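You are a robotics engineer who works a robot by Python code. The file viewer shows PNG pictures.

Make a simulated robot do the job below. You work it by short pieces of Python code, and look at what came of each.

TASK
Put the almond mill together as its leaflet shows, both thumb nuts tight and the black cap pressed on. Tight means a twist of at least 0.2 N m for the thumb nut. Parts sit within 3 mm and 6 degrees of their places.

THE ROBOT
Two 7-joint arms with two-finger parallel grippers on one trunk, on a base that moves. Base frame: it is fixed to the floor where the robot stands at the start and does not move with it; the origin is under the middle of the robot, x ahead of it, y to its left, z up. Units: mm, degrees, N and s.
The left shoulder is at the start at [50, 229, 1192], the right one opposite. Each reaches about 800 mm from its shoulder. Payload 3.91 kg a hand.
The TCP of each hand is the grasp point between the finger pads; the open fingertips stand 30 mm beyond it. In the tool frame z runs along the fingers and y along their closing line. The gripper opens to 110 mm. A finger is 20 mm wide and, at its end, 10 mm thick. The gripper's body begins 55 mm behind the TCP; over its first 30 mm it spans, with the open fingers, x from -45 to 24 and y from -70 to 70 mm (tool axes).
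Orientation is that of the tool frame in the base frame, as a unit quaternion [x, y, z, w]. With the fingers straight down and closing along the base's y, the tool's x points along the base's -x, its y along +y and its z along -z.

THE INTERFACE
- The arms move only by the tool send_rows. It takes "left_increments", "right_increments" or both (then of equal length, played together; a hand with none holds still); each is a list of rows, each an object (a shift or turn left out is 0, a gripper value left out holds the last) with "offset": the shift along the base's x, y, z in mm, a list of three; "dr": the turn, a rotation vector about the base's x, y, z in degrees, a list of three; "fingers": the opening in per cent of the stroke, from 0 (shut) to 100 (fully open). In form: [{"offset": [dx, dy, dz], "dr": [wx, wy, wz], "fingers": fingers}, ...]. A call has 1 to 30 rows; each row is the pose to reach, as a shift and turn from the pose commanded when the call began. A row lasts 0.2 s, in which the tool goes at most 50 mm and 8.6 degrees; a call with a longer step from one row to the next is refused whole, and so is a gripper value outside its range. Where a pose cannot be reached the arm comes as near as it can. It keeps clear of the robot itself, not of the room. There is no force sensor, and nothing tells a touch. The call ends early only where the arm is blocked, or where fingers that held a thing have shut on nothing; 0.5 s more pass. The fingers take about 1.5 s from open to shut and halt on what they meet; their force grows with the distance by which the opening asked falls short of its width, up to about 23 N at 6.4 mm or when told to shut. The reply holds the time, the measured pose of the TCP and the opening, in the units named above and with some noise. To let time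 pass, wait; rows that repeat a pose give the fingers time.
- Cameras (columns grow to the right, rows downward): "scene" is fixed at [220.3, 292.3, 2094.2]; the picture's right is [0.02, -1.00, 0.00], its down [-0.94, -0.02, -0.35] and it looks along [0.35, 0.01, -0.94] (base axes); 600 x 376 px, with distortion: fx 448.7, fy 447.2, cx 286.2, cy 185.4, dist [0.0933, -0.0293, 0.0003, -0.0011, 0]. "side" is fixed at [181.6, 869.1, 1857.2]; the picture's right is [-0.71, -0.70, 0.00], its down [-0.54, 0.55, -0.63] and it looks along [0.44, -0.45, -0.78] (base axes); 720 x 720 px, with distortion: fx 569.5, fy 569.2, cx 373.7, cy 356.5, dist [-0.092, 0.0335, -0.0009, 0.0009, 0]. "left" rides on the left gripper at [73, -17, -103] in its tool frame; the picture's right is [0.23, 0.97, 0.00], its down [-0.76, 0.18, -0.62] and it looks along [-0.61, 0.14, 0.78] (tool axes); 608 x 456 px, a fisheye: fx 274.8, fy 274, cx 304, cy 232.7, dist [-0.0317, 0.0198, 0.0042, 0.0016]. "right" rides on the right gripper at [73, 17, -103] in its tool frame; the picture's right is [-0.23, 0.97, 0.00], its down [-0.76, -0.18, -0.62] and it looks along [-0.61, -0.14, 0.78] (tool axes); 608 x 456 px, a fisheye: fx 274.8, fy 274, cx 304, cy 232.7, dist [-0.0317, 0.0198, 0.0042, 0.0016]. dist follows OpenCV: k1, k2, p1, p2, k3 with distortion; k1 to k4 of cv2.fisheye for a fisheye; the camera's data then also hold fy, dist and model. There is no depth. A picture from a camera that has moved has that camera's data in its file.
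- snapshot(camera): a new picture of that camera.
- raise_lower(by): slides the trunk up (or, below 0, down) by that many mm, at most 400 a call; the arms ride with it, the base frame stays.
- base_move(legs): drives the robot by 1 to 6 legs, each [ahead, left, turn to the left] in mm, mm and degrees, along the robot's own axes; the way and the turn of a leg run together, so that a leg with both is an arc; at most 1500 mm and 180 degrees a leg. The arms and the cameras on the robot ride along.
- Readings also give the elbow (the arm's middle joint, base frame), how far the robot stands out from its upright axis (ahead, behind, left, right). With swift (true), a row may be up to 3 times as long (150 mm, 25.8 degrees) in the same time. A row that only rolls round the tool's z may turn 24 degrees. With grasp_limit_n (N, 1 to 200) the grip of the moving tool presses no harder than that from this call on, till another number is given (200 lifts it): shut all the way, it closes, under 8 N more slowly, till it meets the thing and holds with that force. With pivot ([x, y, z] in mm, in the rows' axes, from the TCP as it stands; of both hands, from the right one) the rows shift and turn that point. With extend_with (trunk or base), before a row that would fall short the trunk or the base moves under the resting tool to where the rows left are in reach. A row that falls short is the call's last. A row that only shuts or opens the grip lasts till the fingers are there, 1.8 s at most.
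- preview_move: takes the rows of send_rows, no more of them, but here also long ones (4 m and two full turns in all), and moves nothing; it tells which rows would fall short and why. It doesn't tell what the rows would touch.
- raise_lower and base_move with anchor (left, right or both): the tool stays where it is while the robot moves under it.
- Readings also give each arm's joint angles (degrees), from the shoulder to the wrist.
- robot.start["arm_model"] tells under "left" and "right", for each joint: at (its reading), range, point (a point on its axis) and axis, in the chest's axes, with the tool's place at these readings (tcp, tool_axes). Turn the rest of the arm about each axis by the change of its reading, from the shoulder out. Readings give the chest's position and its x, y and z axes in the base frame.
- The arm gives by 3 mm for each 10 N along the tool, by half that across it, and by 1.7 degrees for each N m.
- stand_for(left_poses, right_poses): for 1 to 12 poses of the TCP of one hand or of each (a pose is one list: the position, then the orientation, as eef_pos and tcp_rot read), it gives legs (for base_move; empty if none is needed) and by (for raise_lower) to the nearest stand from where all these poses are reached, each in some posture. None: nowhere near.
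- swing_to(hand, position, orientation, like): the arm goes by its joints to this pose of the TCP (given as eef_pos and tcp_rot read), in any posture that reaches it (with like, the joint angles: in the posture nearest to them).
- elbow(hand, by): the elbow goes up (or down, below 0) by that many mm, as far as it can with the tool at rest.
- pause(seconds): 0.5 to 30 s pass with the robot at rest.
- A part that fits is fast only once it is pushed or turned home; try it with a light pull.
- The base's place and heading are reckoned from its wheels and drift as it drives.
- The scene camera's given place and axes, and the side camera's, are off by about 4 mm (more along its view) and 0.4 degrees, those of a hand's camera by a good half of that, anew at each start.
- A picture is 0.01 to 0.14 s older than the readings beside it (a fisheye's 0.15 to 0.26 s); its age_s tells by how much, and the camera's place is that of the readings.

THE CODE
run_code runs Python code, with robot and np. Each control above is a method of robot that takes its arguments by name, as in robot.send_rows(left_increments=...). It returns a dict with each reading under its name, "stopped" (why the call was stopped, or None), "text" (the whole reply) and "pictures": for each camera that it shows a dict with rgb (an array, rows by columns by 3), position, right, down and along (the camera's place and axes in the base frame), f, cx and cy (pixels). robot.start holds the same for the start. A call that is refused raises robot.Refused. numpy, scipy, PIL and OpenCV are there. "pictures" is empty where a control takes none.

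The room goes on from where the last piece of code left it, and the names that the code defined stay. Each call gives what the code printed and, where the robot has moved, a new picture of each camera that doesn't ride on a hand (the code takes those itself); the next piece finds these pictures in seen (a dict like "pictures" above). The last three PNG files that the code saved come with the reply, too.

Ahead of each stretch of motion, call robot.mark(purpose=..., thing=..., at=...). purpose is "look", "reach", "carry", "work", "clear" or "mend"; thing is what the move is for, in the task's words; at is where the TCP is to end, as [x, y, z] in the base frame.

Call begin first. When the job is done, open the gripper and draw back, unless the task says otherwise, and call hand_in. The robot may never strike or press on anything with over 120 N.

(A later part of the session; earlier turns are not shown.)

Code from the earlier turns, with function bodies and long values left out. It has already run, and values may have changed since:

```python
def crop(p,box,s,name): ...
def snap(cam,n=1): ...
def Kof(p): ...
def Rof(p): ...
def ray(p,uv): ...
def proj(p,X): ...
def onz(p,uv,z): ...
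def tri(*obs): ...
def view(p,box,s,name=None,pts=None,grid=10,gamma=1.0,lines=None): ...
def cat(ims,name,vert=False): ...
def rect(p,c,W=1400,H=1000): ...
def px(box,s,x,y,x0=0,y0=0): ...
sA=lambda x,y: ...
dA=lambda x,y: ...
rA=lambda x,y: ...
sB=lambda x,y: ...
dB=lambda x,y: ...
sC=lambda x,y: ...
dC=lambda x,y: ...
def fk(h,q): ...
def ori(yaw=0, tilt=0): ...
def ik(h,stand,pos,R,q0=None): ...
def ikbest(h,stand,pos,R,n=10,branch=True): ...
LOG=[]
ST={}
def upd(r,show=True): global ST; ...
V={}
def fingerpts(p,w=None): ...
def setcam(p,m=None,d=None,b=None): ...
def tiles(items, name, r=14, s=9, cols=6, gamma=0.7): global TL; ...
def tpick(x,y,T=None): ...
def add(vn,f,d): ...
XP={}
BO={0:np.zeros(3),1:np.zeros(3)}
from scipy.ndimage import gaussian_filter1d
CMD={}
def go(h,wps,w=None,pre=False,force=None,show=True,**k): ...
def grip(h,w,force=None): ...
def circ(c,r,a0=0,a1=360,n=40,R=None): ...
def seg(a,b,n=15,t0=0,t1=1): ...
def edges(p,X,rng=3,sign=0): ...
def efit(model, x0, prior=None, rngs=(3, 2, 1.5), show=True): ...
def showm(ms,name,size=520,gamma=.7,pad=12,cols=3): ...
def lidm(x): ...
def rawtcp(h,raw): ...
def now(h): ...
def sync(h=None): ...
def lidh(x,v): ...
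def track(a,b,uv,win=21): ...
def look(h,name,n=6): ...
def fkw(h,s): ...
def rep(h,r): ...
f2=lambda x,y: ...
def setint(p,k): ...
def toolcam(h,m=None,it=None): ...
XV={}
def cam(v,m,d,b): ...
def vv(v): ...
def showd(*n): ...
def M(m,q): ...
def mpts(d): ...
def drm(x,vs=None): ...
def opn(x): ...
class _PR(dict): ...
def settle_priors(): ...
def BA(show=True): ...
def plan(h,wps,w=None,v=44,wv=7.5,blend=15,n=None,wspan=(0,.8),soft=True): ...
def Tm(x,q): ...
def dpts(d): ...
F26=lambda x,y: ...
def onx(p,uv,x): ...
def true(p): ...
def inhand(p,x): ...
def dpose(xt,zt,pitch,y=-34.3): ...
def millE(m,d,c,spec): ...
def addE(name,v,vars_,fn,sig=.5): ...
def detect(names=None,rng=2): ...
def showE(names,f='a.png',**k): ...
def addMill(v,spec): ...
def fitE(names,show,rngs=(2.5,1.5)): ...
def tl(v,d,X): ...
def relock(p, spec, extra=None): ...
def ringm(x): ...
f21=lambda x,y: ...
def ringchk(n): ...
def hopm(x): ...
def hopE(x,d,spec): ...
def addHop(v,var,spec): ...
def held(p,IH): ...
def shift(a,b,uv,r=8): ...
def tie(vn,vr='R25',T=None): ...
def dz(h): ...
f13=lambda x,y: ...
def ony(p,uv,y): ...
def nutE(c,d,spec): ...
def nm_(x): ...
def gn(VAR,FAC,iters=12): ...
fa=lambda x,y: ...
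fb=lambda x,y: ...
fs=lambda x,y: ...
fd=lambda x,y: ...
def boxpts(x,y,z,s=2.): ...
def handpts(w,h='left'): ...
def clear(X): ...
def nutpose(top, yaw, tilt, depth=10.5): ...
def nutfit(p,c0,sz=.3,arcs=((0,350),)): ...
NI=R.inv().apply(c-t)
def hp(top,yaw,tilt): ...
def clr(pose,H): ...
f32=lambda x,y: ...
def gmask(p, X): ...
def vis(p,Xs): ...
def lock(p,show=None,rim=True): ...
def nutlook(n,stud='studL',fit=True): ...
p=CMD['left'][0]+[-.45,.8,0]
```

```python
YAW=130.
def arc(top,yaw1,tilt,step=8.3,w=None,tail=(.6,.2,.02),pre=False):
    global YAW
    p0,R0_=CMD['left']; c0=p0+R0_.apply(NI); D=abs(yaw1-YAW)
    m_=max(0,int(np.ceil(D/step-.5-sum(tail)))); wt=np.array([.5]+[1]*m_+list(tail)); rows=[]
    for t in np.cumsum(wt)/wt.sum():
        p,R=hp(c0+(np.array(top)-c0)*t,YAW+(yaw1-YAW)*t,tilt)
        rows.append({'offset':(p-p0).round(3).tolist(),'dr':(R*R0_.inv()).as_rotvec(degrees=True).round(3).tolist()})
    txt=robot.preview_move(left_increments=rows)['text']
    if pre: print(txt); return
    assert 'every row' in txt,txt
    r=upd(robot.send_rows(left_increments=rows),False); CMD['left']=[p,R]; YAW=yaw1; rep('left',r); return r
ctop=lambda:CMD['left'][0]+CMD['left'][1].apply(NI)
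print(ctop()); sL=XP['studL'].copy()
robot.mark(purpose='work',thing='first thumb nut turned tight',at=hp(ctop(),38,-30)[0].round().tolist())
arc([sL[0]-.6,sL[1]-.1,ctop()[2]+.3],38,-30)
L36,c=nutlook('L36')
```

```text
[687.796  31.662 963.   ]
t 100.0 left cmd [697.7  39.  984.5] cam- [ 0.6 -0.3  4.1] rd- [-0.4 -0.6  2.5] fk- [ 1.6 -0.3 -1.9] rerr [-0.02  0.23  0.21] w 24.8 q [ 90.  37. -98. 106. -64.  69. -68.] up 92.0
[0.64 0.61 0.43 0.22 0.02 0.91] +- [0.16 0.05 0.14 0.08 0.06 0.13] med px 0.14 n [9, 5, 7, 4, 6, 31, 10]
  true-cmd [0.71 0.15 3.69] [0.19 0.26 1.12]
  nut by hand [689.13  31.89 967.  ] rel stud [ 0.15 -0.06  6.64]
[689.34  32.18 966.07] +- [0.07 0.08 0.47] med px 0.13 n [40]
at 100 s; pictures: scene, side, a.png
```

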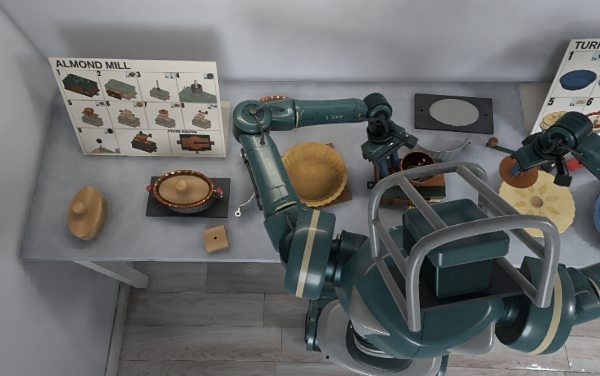

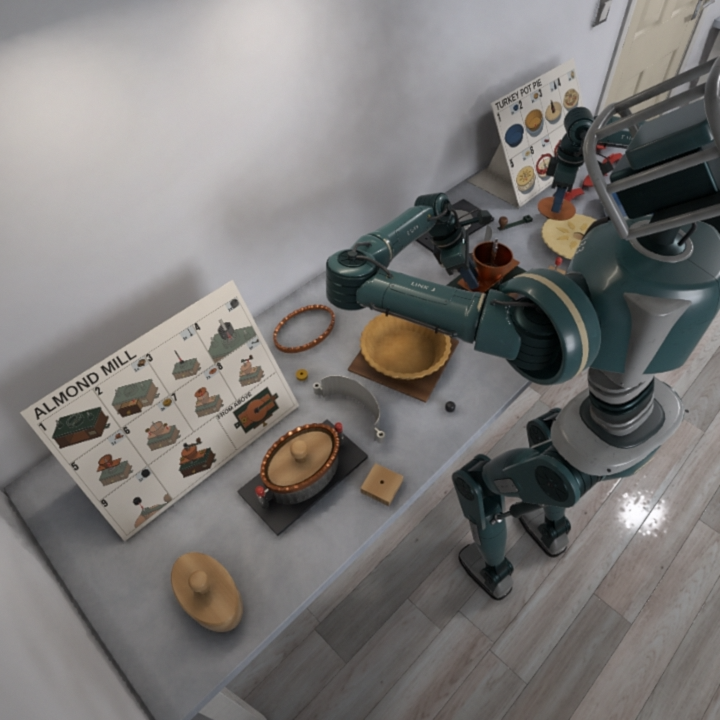

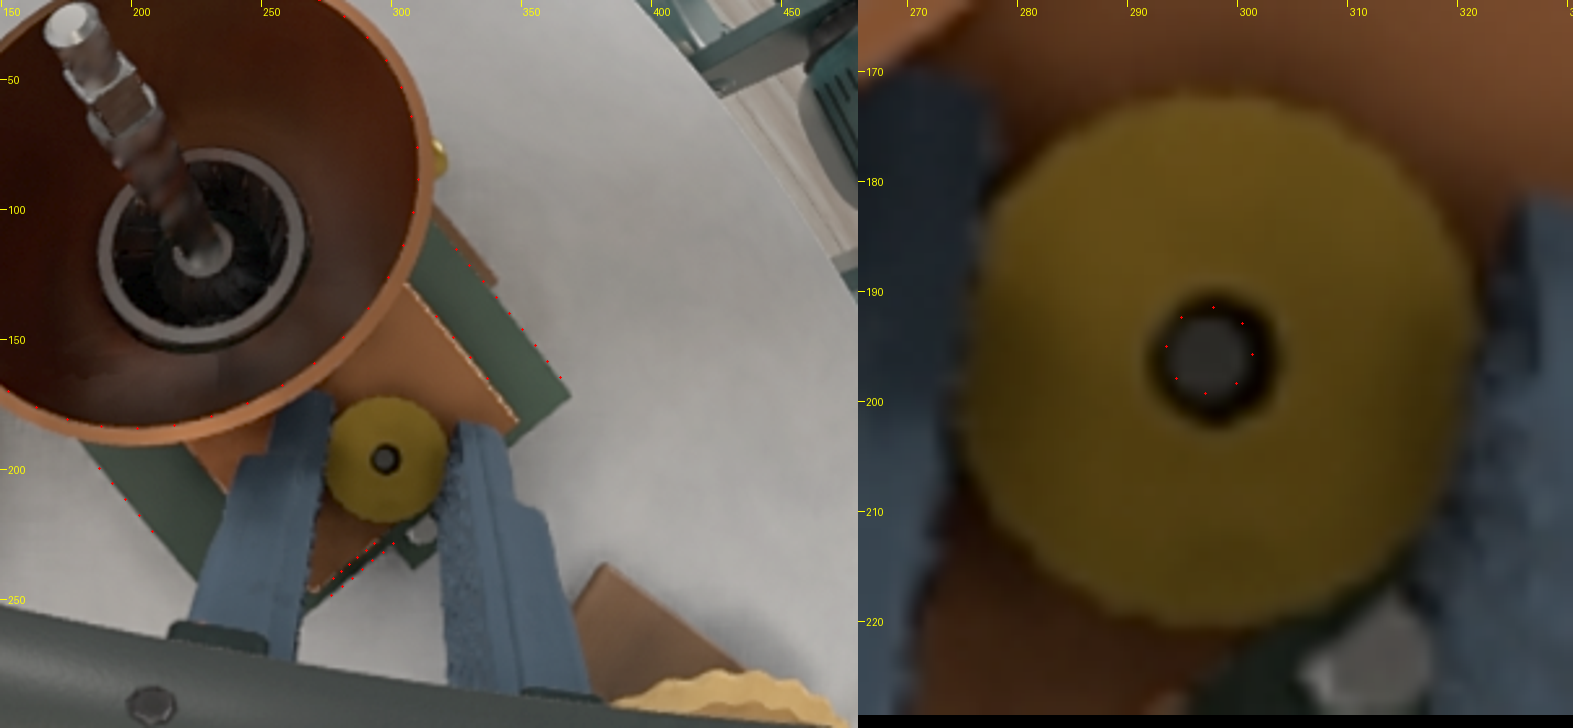

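```python
def stroke(S,ztop,y0,y1,tilt,name,press=2.,o0=(-1,-.25),o1=(-.6,-.1),fit=True,stud='studL'):
    grip('left',32)
    arc([S[0]+o0[0],S[1]+o0[1],ztop],y0,tilt,tail=(.5,))
    grip('left',0)
    a=nutlook(name+'a',stud,fit)
    arc([S[0]+o1[0],S[1]+o1[1],ztop-press],y1,tilt,tail=(.6,.2,.03,.003))
    return nutlook(name+'b',stud,fit)
L37,c=stroke(sL,965.3,143,35,-30,'L37')
```

```text
t 101.0 left cmd [697.7  39.  984.5] cam- [-1.2  0.1  1.1] rd- [ 0.6 -0.3  0.3] fk- [ 0.7 -0.5 -4.6] rerr [ 0.   -0.22 -0.22] w 32.4 q [ 90.  37. -99. 107. -65.  68. -68.] up 92.0
t 104.2 left cmd [678.7  38.9 986.5] cam- [-0.9  1.3  3.1] rd- [-0.1  0.  -0.8] fk- [ 1.  -0.2  2.5] rerr [-0.13 -0.33 -0.08] w 32.4 q [  95.   33. -104.  138. -126.   75.   86.] up 92.0
t 104.8 left cmd [678.7  38.9 986.5] cam- [-1.  1.  3.] rd- [-0.1 -0.2 -1. ] fk- [ 0.8 -0.   2.2] rerr [-0.1  -0.31 -0.1 ] w 25.2 q [  95.   33. -104.  138. -126.   75.   86.] up 92.0
[ 1.59 -0.44 -0.27 -0.12  0.07  0.08] +- [0.09 0.05 0.11 0.06 0.06 0.07] med px 0.1 n [14, 6, 6, 8, 7, 32, 10]
  true-cmd [ 1.06 -0.01  0.69] [-0.22 -0.25 -0.02]
  nut by hand [689.13  31.6  966.06] rel stud [ 0.14 -0.35  5.7 ]
[688.84  32.04 966.1 ] +- [0.07 0.08 0.47] med px 0.2 n [41]
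t 108.3 left cmd [698.1  38.5 984.5] cam- [-1.7 -0.9  2.6] rd- [-0.7  0.6  1.3] fk- [ 0.4 -0.3  4.6] rerr [-0.2   0.17 -0.09] w 24.7 q [  93.   36. -101.  106.  -61.   69.  -72.] up 92.0
[ 1.37 -0.01  0.74  0.04  0.01  0.02] +- [0.07 0.04 0.1  0.05 0.05 0.06] med px 0.11 n [10, 4, 8, 6, 7, 31, 10]
  true-cmd [ 0.2  -0.14  2.66] [-0.16  0.17 -0.07]
  nut by hand [688.51  31.66 966.01] rel stud [-0.47 -0.29  5.65]
[689.01  32.   965.45] +- [0.06 0.08 0.46] med px 0.19 n [42]
at 108 s; pictures: scene, side, a.png
```

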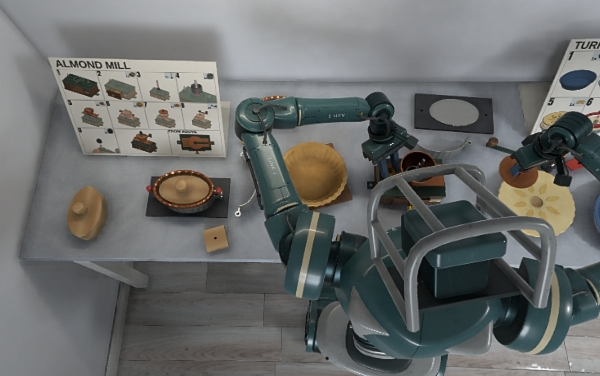

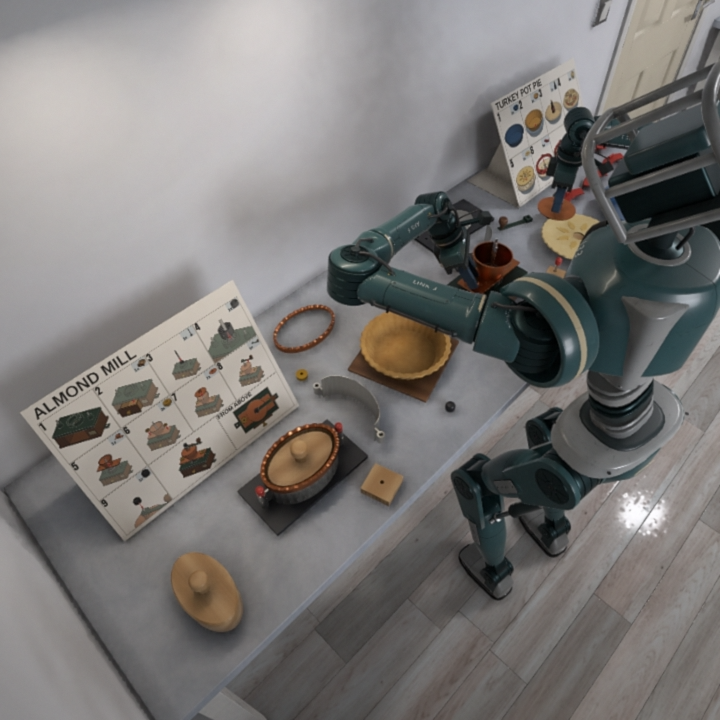

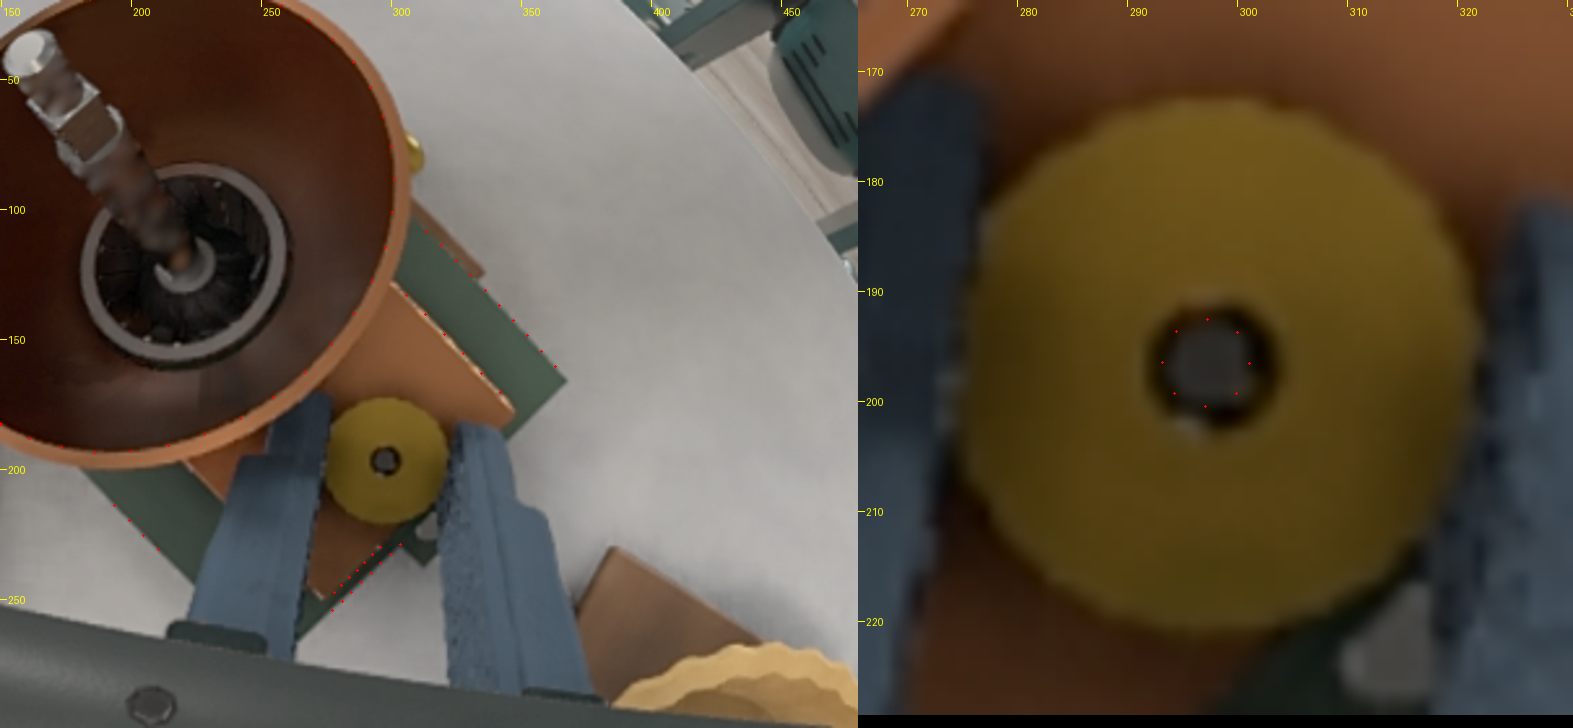

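```python
print([s['chest position'][2] for s in LOG[-8:]])
def knurl(p,N=None):
    t,R=true(p); c=efit(lambda x:[(p,circ(x,13.06,0,350,44))],t+R.apply(NI),[3,3,3],show=False)
    fwd=R.apply([-1,0,0]); y=np.degrees(np.arctan2(fwd[1],fwd[0]))
    a=np.arange(0,360,1.5); e,nr,ok=edges(p,circ(c,13.06,y,y+358.5,240),1.6); X=onz(p,e,c[2]); r=np.hypot(*(X-c)[:,:2].T); r=r-gaussian_filter1d(r,8,mode='wrap'); r=np.clip(r,-.3,.3)*ok
    Ns=np.arange(10,50); F=np.array([np.mean(r*np.exp(-1j*n*np.radians(a))) for n in Ns])
    n=N or Ns[abs(F).argmax()]; f=F[n-10]; return int(n),round(float(abs(f)),3),round(float(-np.degrees(np.angle(f))/n),2)
for n in('L31','L33','L34','L35','L36','L37a','L37b'): print(n,knurl(V[n]))
```

```text
[1189.2, 1189.1, 1189.2, 1195.0, 1195.0, 1188.1, 1188.1, 1187.4]
L31 (24, 0.037, 4.94)
L33 (24, 0.03, 4.7)
L34 (24, 0.037, 4.29)
L35 (24, 0.035, 3.92)
L36 (24, 0.036, 2.84)
L37a (24, 0.034, 3.58)
L37b (24, 0.036, 4.11)
at 108 s; pictures: none, as the robot has not moved
```

```python
def fkw(h,s):
    C=np.array(s['chest axes']).T; a,b,_=fk(h,s[h+'_joint angles']); return C@a+s['chest position']
L38,c=stroke(sL,964.8,145,35,-30,'L38'); print(knurl(V['L38a'],24),knurl(L38,24))
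```

```text
t 109.1 left cmd [698.1  38.5 984.5] cam- [0.8 0.2 1.5] rd- [ 0.8  0.5 -0.7] fk- [1.3 0.6 0.3] rerr [-0.3   0.21 -0.01] w 32.0 q [  93.   36. -101.  105.  -61.   69.  -72.] up 96.0
t 112.5 left cmd [678.4  38.5 986. ] cam- [-0.9 -0.   1.2] rd- [-0.6  1.9  0.2] fk- [-0.8  1.3 -1.5] rerr [-0.27 -0.07 -0.09] w 32.0 q [  98.   32. -107.  138. -126.   74.   90.] up 96.0
t 113.0 left cmd [678.4  38.5 986. ] cam- [ 0.3 -0.4  2.4] rd- [ 0.6 -0.  -0.2] fk- [-0.9  0.9 -0.3] rerr [-0.37 -0.04 -0.13] w 24.7 q [  98.   32. -107.  138. -125.   74.   90.] up 96.0
[ 0.68  0.36  0.09 -0.03  0.04  0.08] +- [0.09 0.05 0.1  0.05 0.06 0.07] med px 0.1 n [15, 5, 6, 8, 7, 32, 10]
  true-cmd [1.11 0.13 1.16] [-0.4   0.01 -0.05]
  nut by hand [689.09  31.67 966.01] rel stud [ 0.1  -0.27  5.65]
[688.78  31.97 965.18] +- [0.07 0.08 0.47] med px 0.11 n [39]
t 116.5 left cmd [698.1  38.5 984. ] cam- [-0.8 -0.5  3.2] rd- [-1.2 -1.2  1.9] fk- [1.3 0.9 2.5] rerr [-0.27  0.23  0.18] w 24.4 q [  95.   36. -103.  105.  -59.   68.  -73.] up 96.0
[ 1.26  0.75  0.67  0.18 -0.02  0.  ] +- [0.07 0.04 0.12 0.07 0.05 0.05] med px 0.11 n [10, 4, 7, 5, 7, 31, 10]
  true-cmd [ 0.28 -0.11  3.18] [-0.1   0.21  0.18]
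  nut by hand [688.61  31.66 966.03] rel stud [-0.38 -0.28  5.66]
[689.03  32.04 964.88] +- [0.07 0.08 0.47] med px 0.13 n [40]
(24, 0.031, -0.0) (24, 0.039, 0.22)
at 117 s; pictures: scene, side, a.png
```

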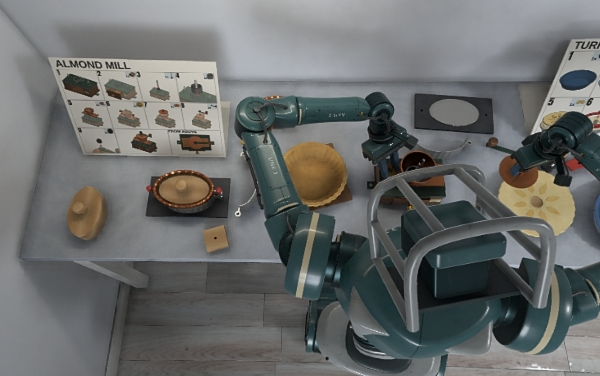

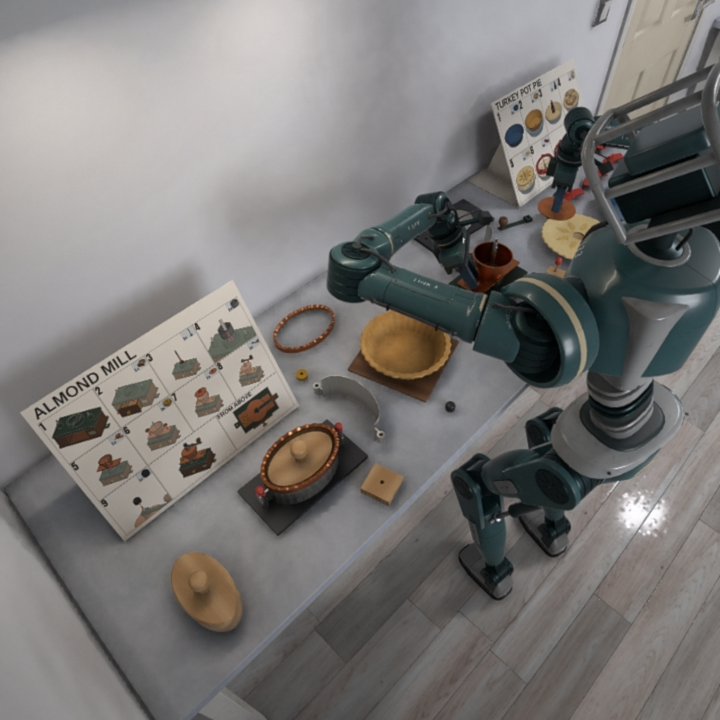

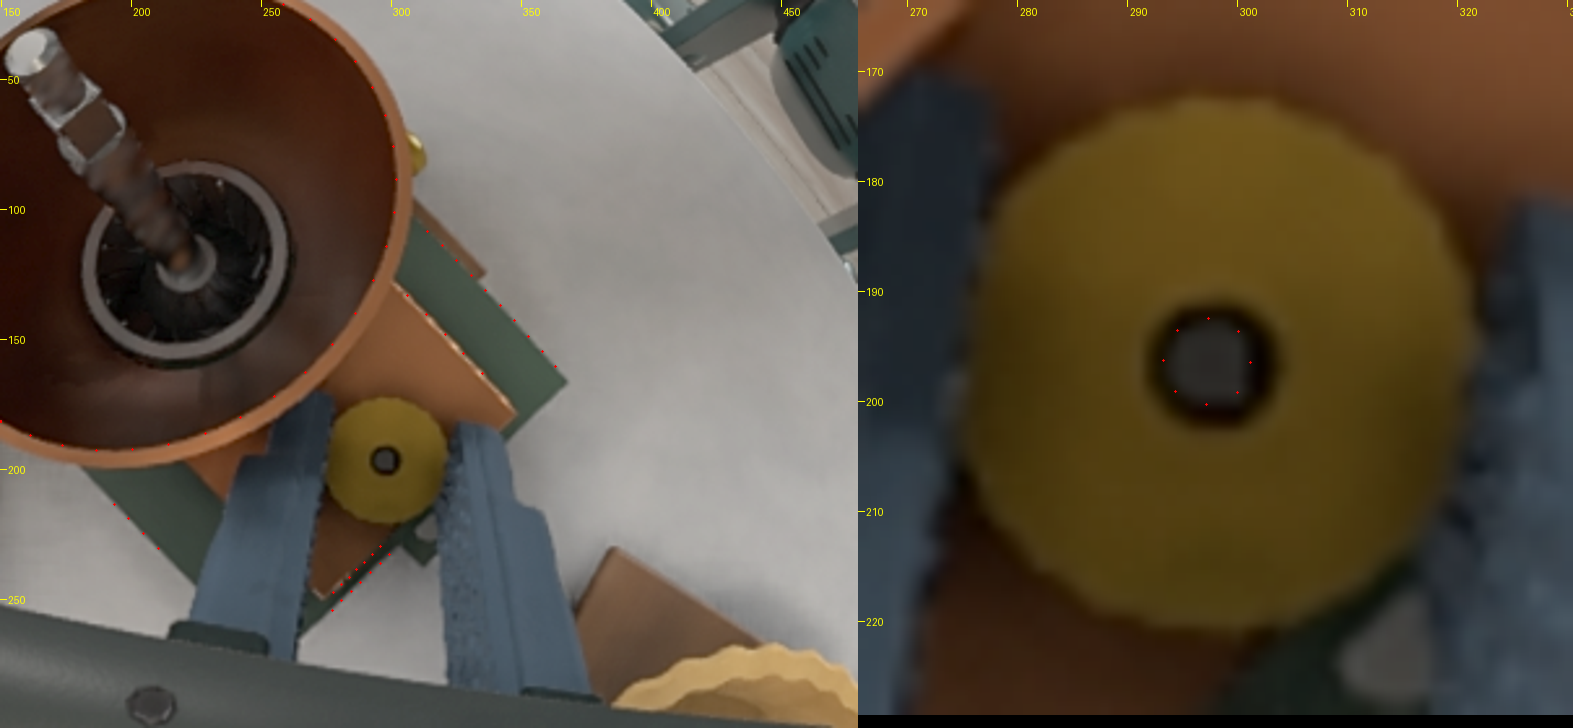

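```python
L39,c=stroke(sL,964.2,145,35,-30,'L39'); print(knurl(V['L39a'],24),knurl(L39,24))
```

```text
t 117.1 left cmd [698.1  38.5 984. ] cam- [-1.4  0.6  0.6] rd- [ 0.8  1.1 -1. ] fk- [ 0.9  1.4 -0.5] rerr [-0.09  0.11  0.14] w 32.5 q [  95.   36. -103.  106.  -60.   68.  -73.] up 96.0
t 120.6 left cmd [678.4  38.5 985.4] cam- [ 0. -1.  2.] rd- [ 0.7 -0.2 -0.2] fk- [-0.   1.4  0.8] rerr [-0.25 -0.04 -0.01] w 32.5 q [ 101.   31. -109.  138. -125.   73.   91.] up 96.0
t 121.1 left cmd [678.4  38.5 985.4] cam- [-0.1 -1.4  1.9] rd- [ 0.6 -0.6 -0.3] fk- [0.2 0.8 0.8] rerr [-0.22 -0.05 -0.02] w 25.2 q [ 101.   31. -109.  138. -125.   73.   91.] up 96.0
[ 1.08  0.98  0.48 -0.05  0.01  0.06] +- [0.08 0.05 0.1  0.05 0.05 0.06] med px 0.1 n [15, 4, 7, 8, 7, 32, 10]
  true-cmd [ 1.34 -0.05  1.25] [-0.27 -0.05  0.04]
  nut by hand [689.35  31.55 965.49] rel stud [ 0.36 -0.39  5.12]
[688.85  32.01 965.03] +- [0.07 0.08 0.48] med px 0.16 n [40]
t 124.6 left cmd [698.1  38.5 983.4] cam- [-0.2  0.1  4.1] rd- [-1.4  0.6  2. ] fk- [-0.9  0.6  2.2] rerr [-0.26  0.03  0.31] w 25.2 q [  96.   36. -104.  106.  -59.   67.  -73.] up 96.0
[ 0.48 -0.55 -0.01  0.01 -0.   -0.04] +- [0.08 0.04 0.1  0.05 0.05 0.07] med px 0.1 n [10, 5, 8, 6, 7, 31, 10]
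  true-cmd [-0.31 -0.2   3.  ] [-0.25  0.03  0.27]
  nut by hand [688.1   31.51 965.23] rel stud [-0.89 -0.44  4.87]
[688.81  31.99 964.6 ] +- [0.06 0.07 0.46] med px 0.15 n [41]
(24, 0.042, -5.4) (24, 0.038, -5.01)
at 125 s; pictures: scene, side, a.png
```

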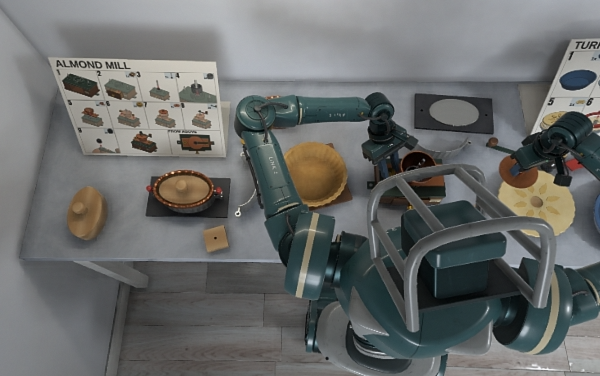

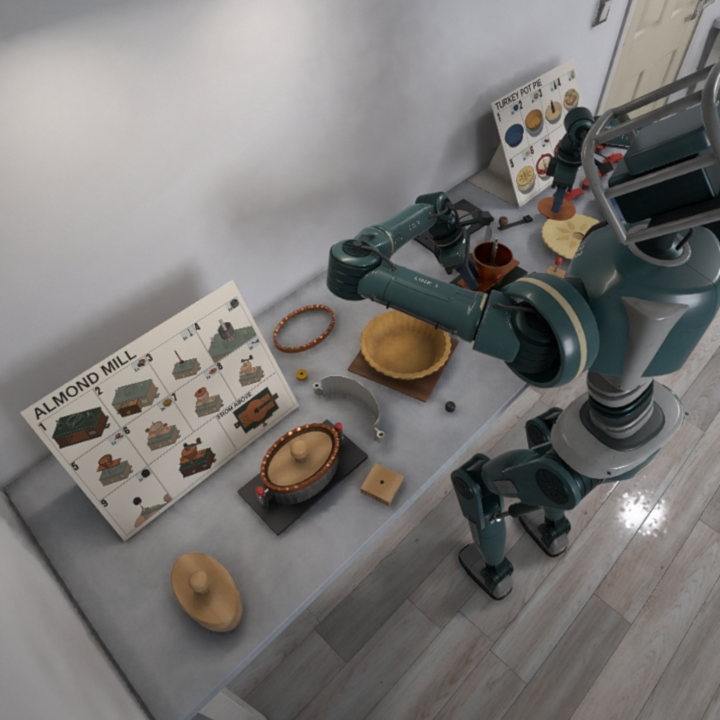

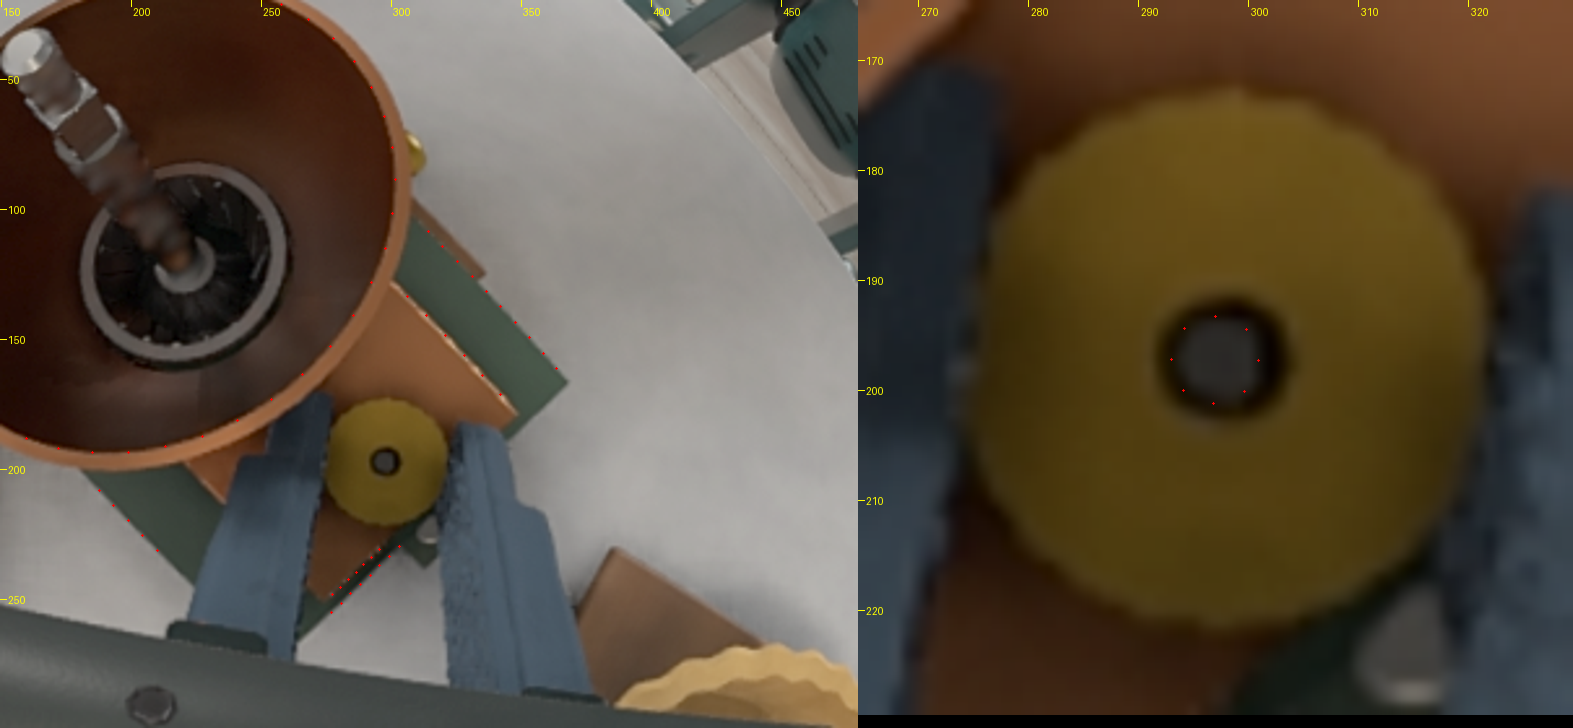

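```python
import io,contextlib
NL=[]
def run(n,k0,z,S,y0,y1,tilt,**kw):
    for i in range(n):
        nme='L%d'%(k0+i); buf=io.StringIO()
        with contextlib.redirect_stdout(buf): p,c=stroke(S,z,y0,y1,tilt,nme,**kw); ka,kb=knurl(V[nme+'a'],24),knurl(p,24)
        if '!!' in buf.getvalue(): print(buf.getvalue()); break
        ye=(p['R']*p['cmd'][1].inv()).as_rotvec(degrees=True); sl=(kb[2]-ka[2]+7.5)%15-7.5
        print(nme,'nut',c.round(2),'hand z',[round(float((true(q)[0]+true(q)[1].apply(NI))[2]),2) for q in(V[nme+'a'],p)],'rerr',ye.round(2),'knurl',ka,kb,'slip',round(sl,1),'w',p['w'],'t',ST['clock'])
        z-=.45
        if ye[2]>.6 or abs(sl)>2: break
    return z
zz=run(3,40,963.7,sL,147,33,-30,o1=(-.2,.1))
```

```text
L40 nut [688.95  32.07 964.25] hand z [964.27, 964.24] rerr [-0.28  0.02 -0.05] knurl (24, 0.032, 2.5) (24, 0.043, 3.43) slip 0.9 w 24.8 t 132.8
L41 nut [689.1   32.07 964.3 ] hand z [964.12, 964.25] rerr [-0.15  0.25 -0.  ] knurl (24, 0.024, -5.45) (24, 0.038, -2.49) slip 3.0 w 24.1 t 141.3
at 141 s; pictures: scene, side, a.png
```

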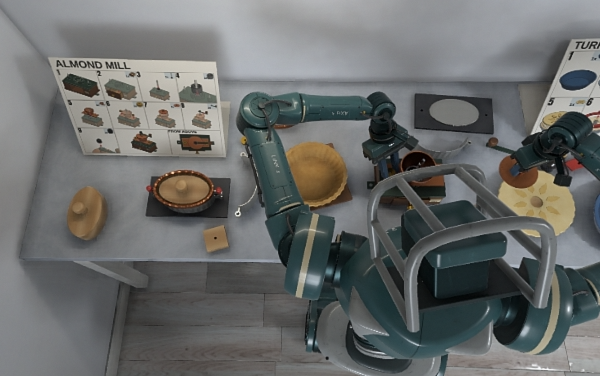

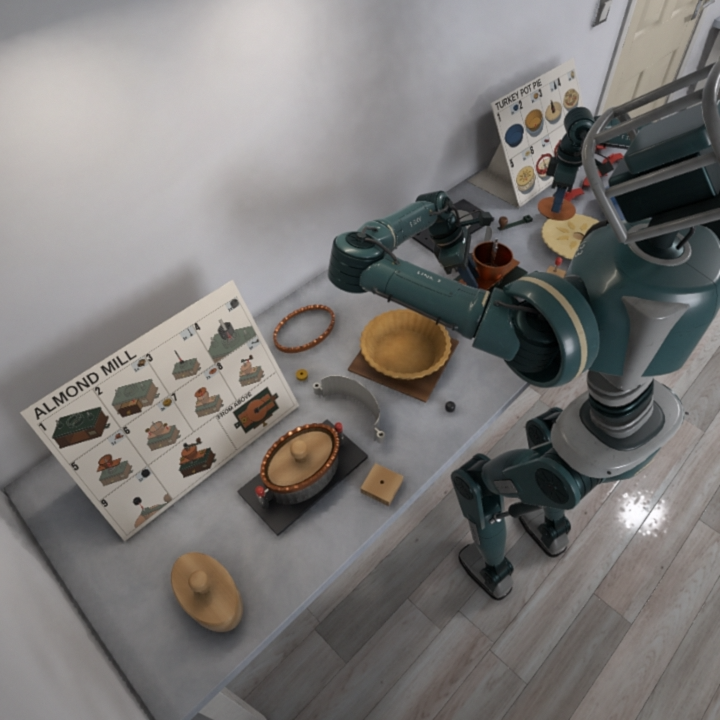

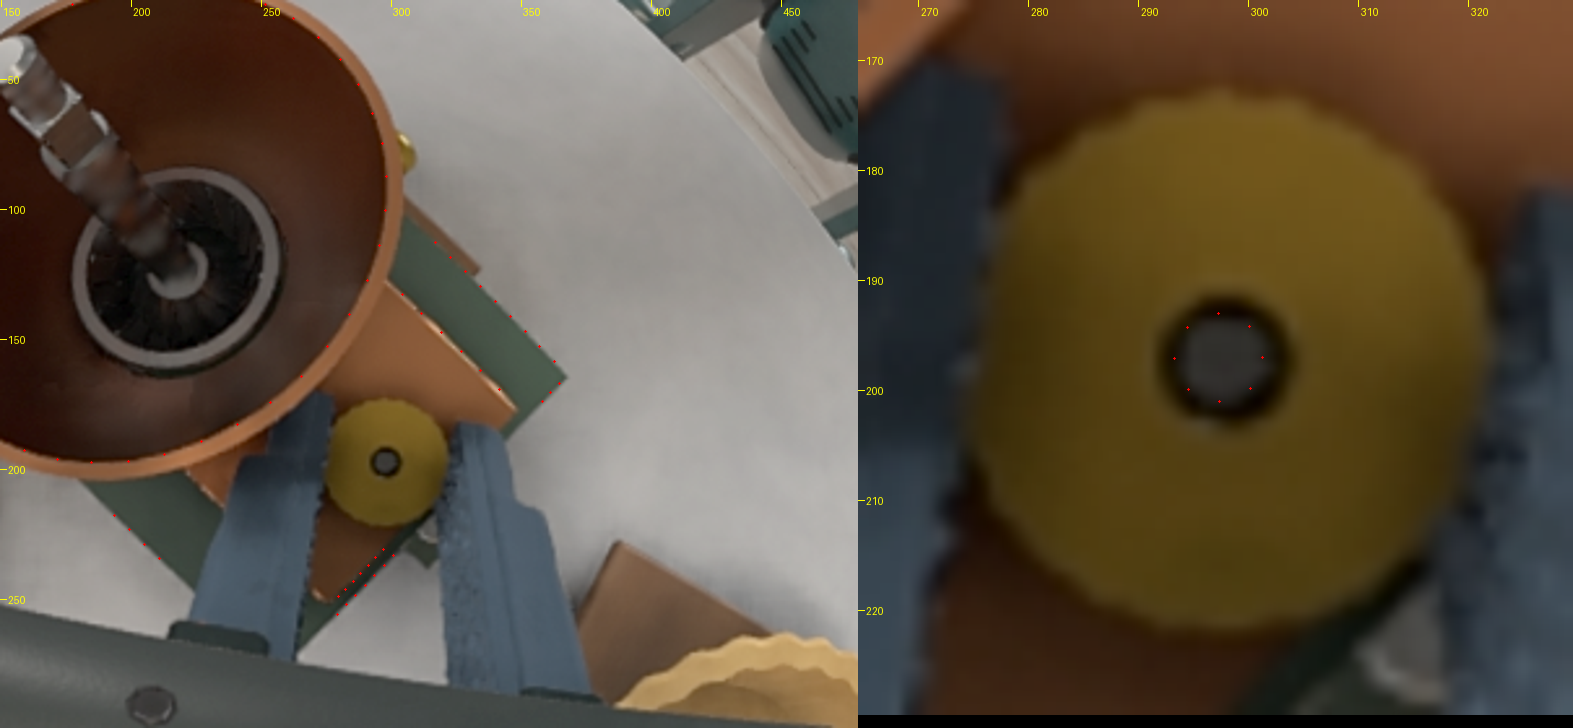

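```python
for n in('L37b','L38b','L39b','L40b','L41b'): p=V[n]; print(n,(true(p)[1]*p['cmd'][1].inv()).as_rotvec(degrees=True).round(2),p['st']['left_joint angles'][6],p['w'])
grip('left',32)
arc([sL[0]-1,sL[1]-.25,963],147,-30,tail=(.5,))
grip('left',0)
La,_=nutlook('L42a'); print(knurl(La,24))
arc([sL[0]-.9,sL[1]-.2,962],124.5,-30,step=6,tail=(.6,.2,.03,.003))
Lb,_=nutlook('L42b'); print(knurl(Lb,24))
```

```text
L37b [-0.16  0.17 -0.07] -71.8 24.7
L38b [-0.1   0.21  0.18] -72.6 24.4
L39b [-0.25  0.03  0.27] -72.8 25.2
L40b [-0.22  0.25  0.15] -76.1 24.8
L41b [-0.22  0.31  0.17] -76.5 24.1
t 142.0 left cmd [698.7  38.3 982.5] cam- [ 0.2 -0.7  1.5] rd- [-0.5 -0.  -0.7] fk- [ 0.4 -0.5 -1.5] rerr [-0.15  0.25 -0.09] w 32.3 q [  98.   34. -108.  104.  -56.   66.  -77.] up 96.0
t 145.3 left cmd [678.2  38.2 984.2] cam- [ 0.2 -0.9  1.2] rd- [1.2 0.4 0.6] fk- [ 1.  -0.2  0.3] rerr [0.06 0.04 0.01] w 32.3 q [ 106.   29. -113.  137. -124.   70.   96.] up 96.0
t 145.9 left cmd [678.2  38.2 984.2] cam- [ 0.3 -1.1  1.2] rd- [1.2 0.2 0.6] fk- [ 0.9 -0.2  0.3] rerr [0.   0.08 0.06] w 24.4 q [ 106.   29. -113.  137. -124.   70.   96.] up 96.0
[ 0.81  0.17  0.25 -0.11 -0.01  0.02] +- [0.06 0.05 0.1  0.06 0.05 0.05] med px 0.1 n [15, 4, 7, 8, 7, 31, 10]
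  true-cmd [ 1.54 -0.28  1.12] [-0.11  0.07  0.08]
  nut by hand [689.51  31.39 964.12] rel stud [ 0.52 -0.55  3.76]
[688.73  31.93 963.82] +- [0.06 0.07 0.44] med px 0.1 n [40]
(24, 0.039, 2.88)
t 147.6 left cmd [681.5  41.5 983.2] cam- [ 0.  -0.8  3.2] rd- [-0.4  0.6  1.6] fk- [ 0.9 -0.4  1.2] rerr [-0.25  0.14 -0.17] w 24.4 q [ 108.   37. -117.  137. -122.   53.   68.] up 96.0
[ 1.53 -0.39 -0.36 -0.02 -0.01  0.34] +- [0.1  0.05 0.09 0.04 0.05 0.08] med px 0.1 n [3, 15, 9, 6, 6, 6, 31, 10]
  true-cmd [ 1.32 -0.52  2.03] [-0.27  0.14  0.17]
  nut by hand [689.38  31.15 964.06] rel stud [ 0.4  -0.8   3.69]
[688.84  31.91 963.65] +- [0.07 0.07 0.48] med px 0.19 n [39]
(24, 0.037, 2.68)
at 148 s; pictures: scene, side, a.png
```

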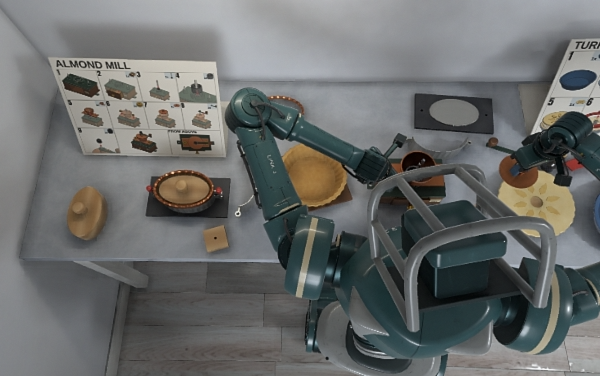

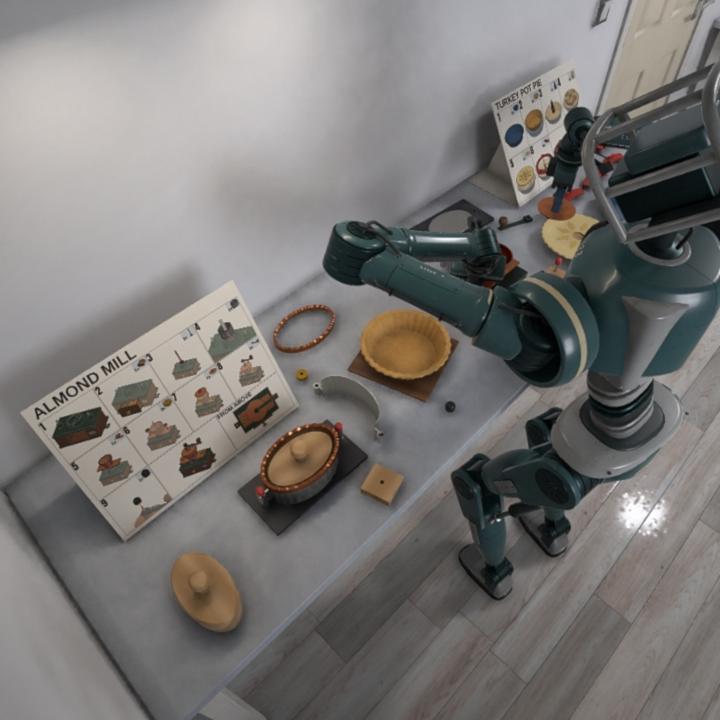

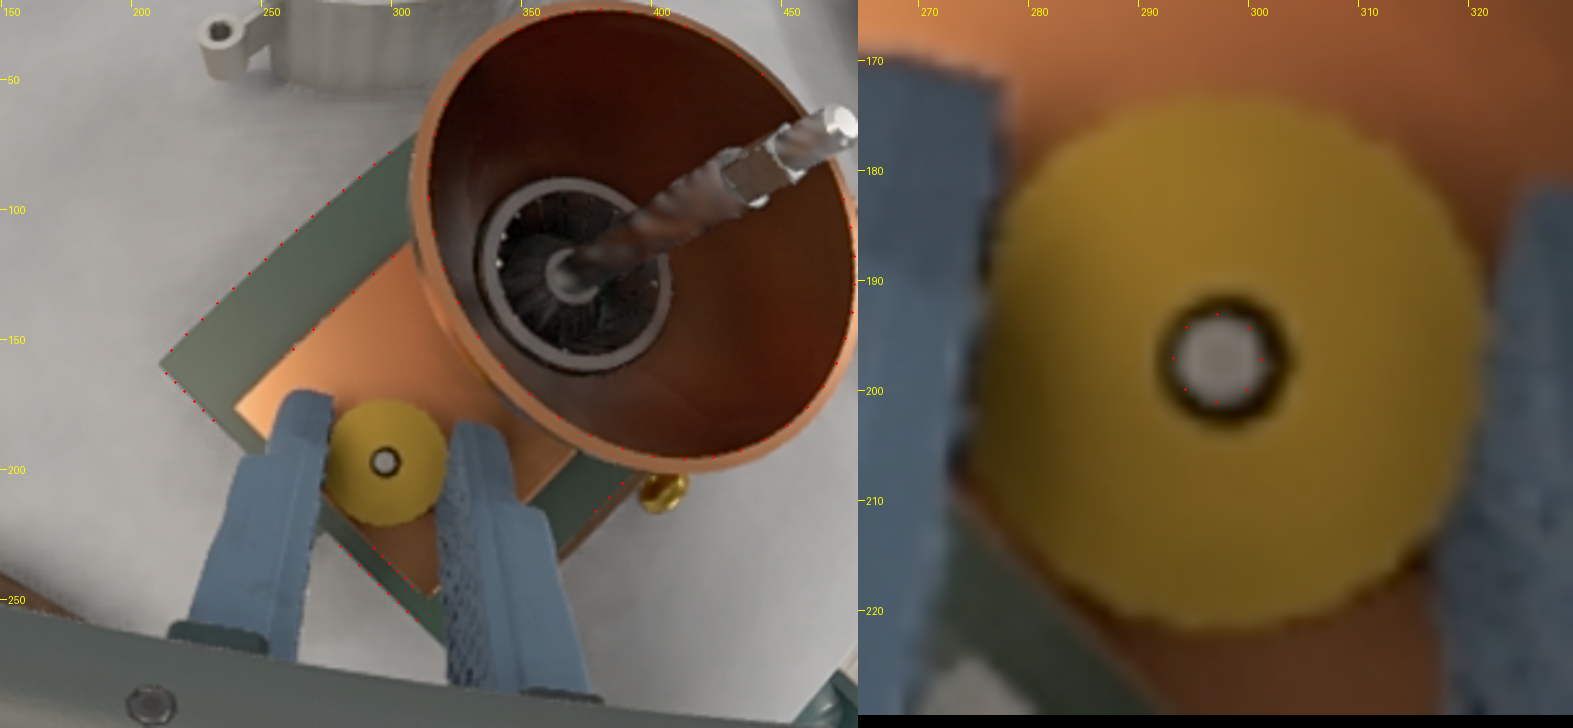

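```python
arc([sL[0]-.2,sL[1]+.1,961.3],33,-30,tail=(.6,.2,.03,.003))
p,c=nutlook('L42c'); k=knurl(p,24); print(k)
def run(n,k0,z,S,y0,y1,tilt,**kw):
    for i in range(n):
        nme='L%d'%(k0+i); buf=io.StringIO()
        with contextlib.redirect_stdout(buf): p,c=stroke(S,z,y0,y1,tilt,nme,**kw); ka,kb=knurl(V[nme+'a'],24),knurl(p,24)
        if '!!' in buf.getvalue(): print(buf.getvalue()); break
        ye=(true(p)[1]*p['cmd'][1].inv()).as_rotvec(degrees=True); sl=(kb[2]-ka[2]+7.5)%15-7.5
        print(nme,'nut',c.round(2),'hand z',[round(float((true(q)[0]+true(q)[1].apply(NI))[2]),2) for q in(V[nme+'a'],p)],'rerr',ye.round(2),'knurl',ka,kb,'slip',round(sl,1),'w',p['w'],'t',ST['clock'])
        z-=.36
        if ye[2]>.5 or abs(sl)>3.5: break
    return z
if abs(k[2]-2.7)<3 and (true(p)[1]*p['cmd'][1].inv()).as_rotvec(degrees=True)[2]<.5: zz=run(3,43,962.7,sL,148,32,-30,o1=(-.2,.1),press=1.5)
```

```text
t 150.7 left cmd [698.7  38.3 982.5] cam- [-1.2 -1.8  3. ] rd- [-0.5  1.   1.4] fk- [-0.7 -0.5  1.2] rerr [-0.28  0.36 -0.02] w 24.4 q [  99.   34. -108.  105.  -56.   66.  -77.] up 96.0
[ 0.39 -0.01  0.64  0.07 -0.02  0.06] +- [0.09 0.04 0.11 0.06 0.05 0.08] med px 0.14 n [10, 5, 3, 8, 6, 6, 31, 10]
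  true-cmd [-0.47 -0.44  2.8 ] [-0.21  0.34  0.04]
  nut by hand [688.19  31.51 964.18] rel stud [-0.79 -0.43  3.82]
[689.03  32.07 963.64] +- [0.07 0.08 0.48] med px 0.2 n [40]
(24, 0.034, 2.79)
L43 nut [688.98  32.05 963.61] hand z [964.0, 963.92] rerr [-0.16  0.26  0.28] knurl (24, 0.032, -7.39) (24, 0.029, 4.53) slip -3.1 w 24.8 t 159.0
L44 nut [689.09  31.99 963.25] hand z [963.31, 963.43] rerr [-0.05  0.09 -0.09] knurl (24, 0.039, -5.54) (24, 0.027, -6.03) slip -0.5 w 24.8 t 167.2
L45 nut [688.97  31.95 962.81] hand z [962.77, 962.63] rerr [-0.04  0.17 -0.08] knurl (24, 0.039, -3.34) (24, 0.041, -3.41) slip -0.1 w 24.9 t 175.7
at 176 s; pictures: scene, side, a.png
```

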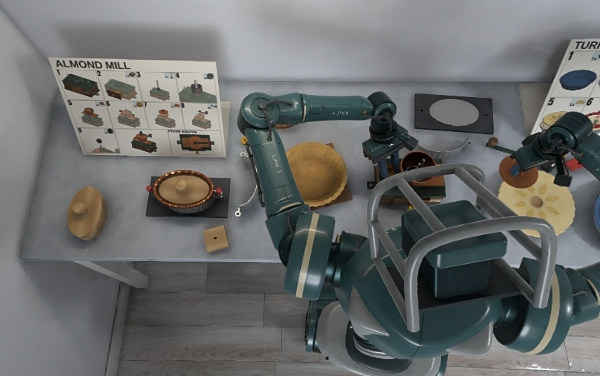

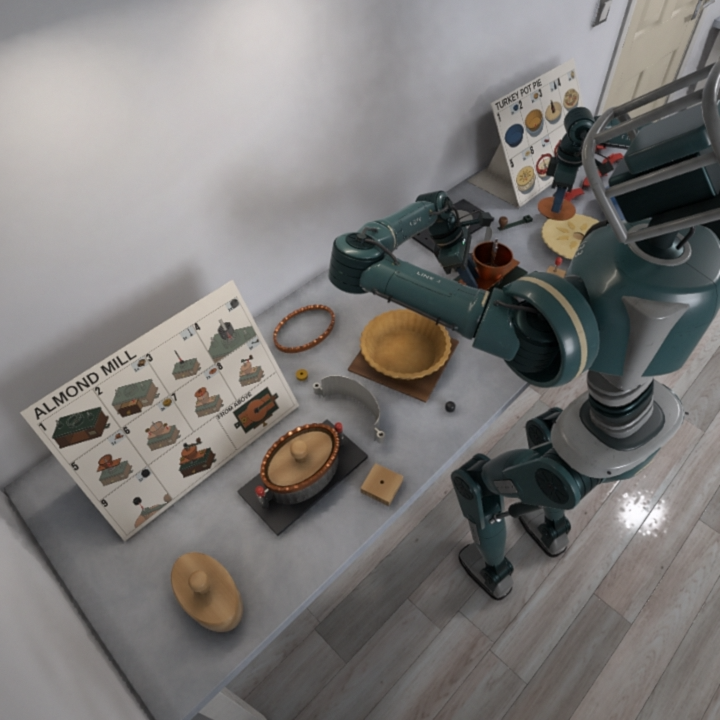

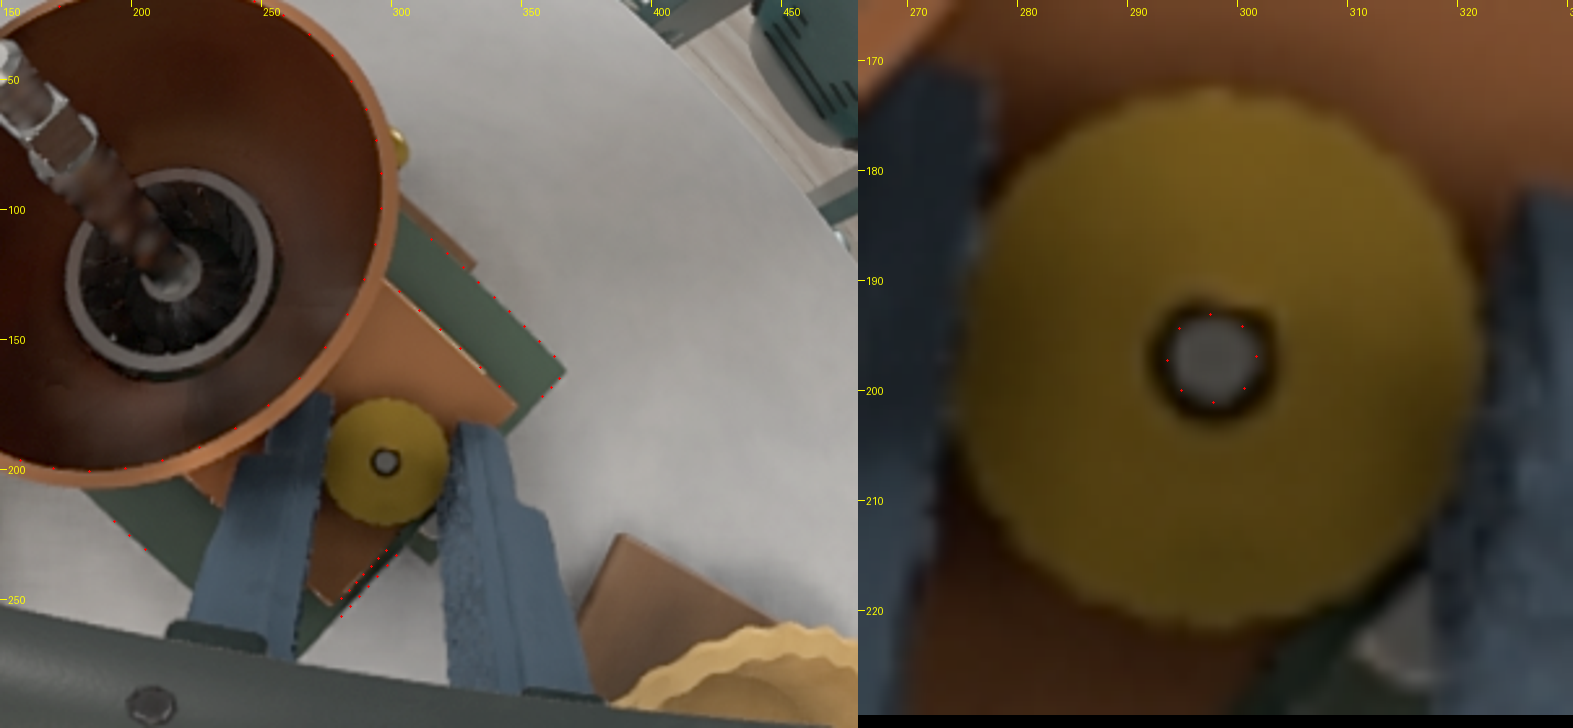

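```python
zz=run(4,46,zz,sL,149,31,-30,o1=(-.2,.1),press=1.2)
```

```text
L46 nut [689.02  32.   962.69] hand z [962.37, 962.46] rerr [-0.18  0.11  0.32] knurl (24, 0.045, -1.03) (24, 0.039, -0.46) slip 0.6 w 25.0 t 184.1
L47 nut [689.13  31.92 962.55] hand z [962.38, 962.1] rerr [-0.08  0.32  0.02] knurl (24, 0.04, 0.81) (24, 0.043, 2.83) slip 2.0 w 25.0 t 192.7
L48 nut [689.13  31.92 962.23] hand z [961.24, 961.37] rerr [0.1  0.22 0.38] knurl (24, 0.037, 5.74) (24, 0.041, -0.97) slip -6.7 w 24.5 t 201.2
at 201 s; pictures: scene, side, a.png
```

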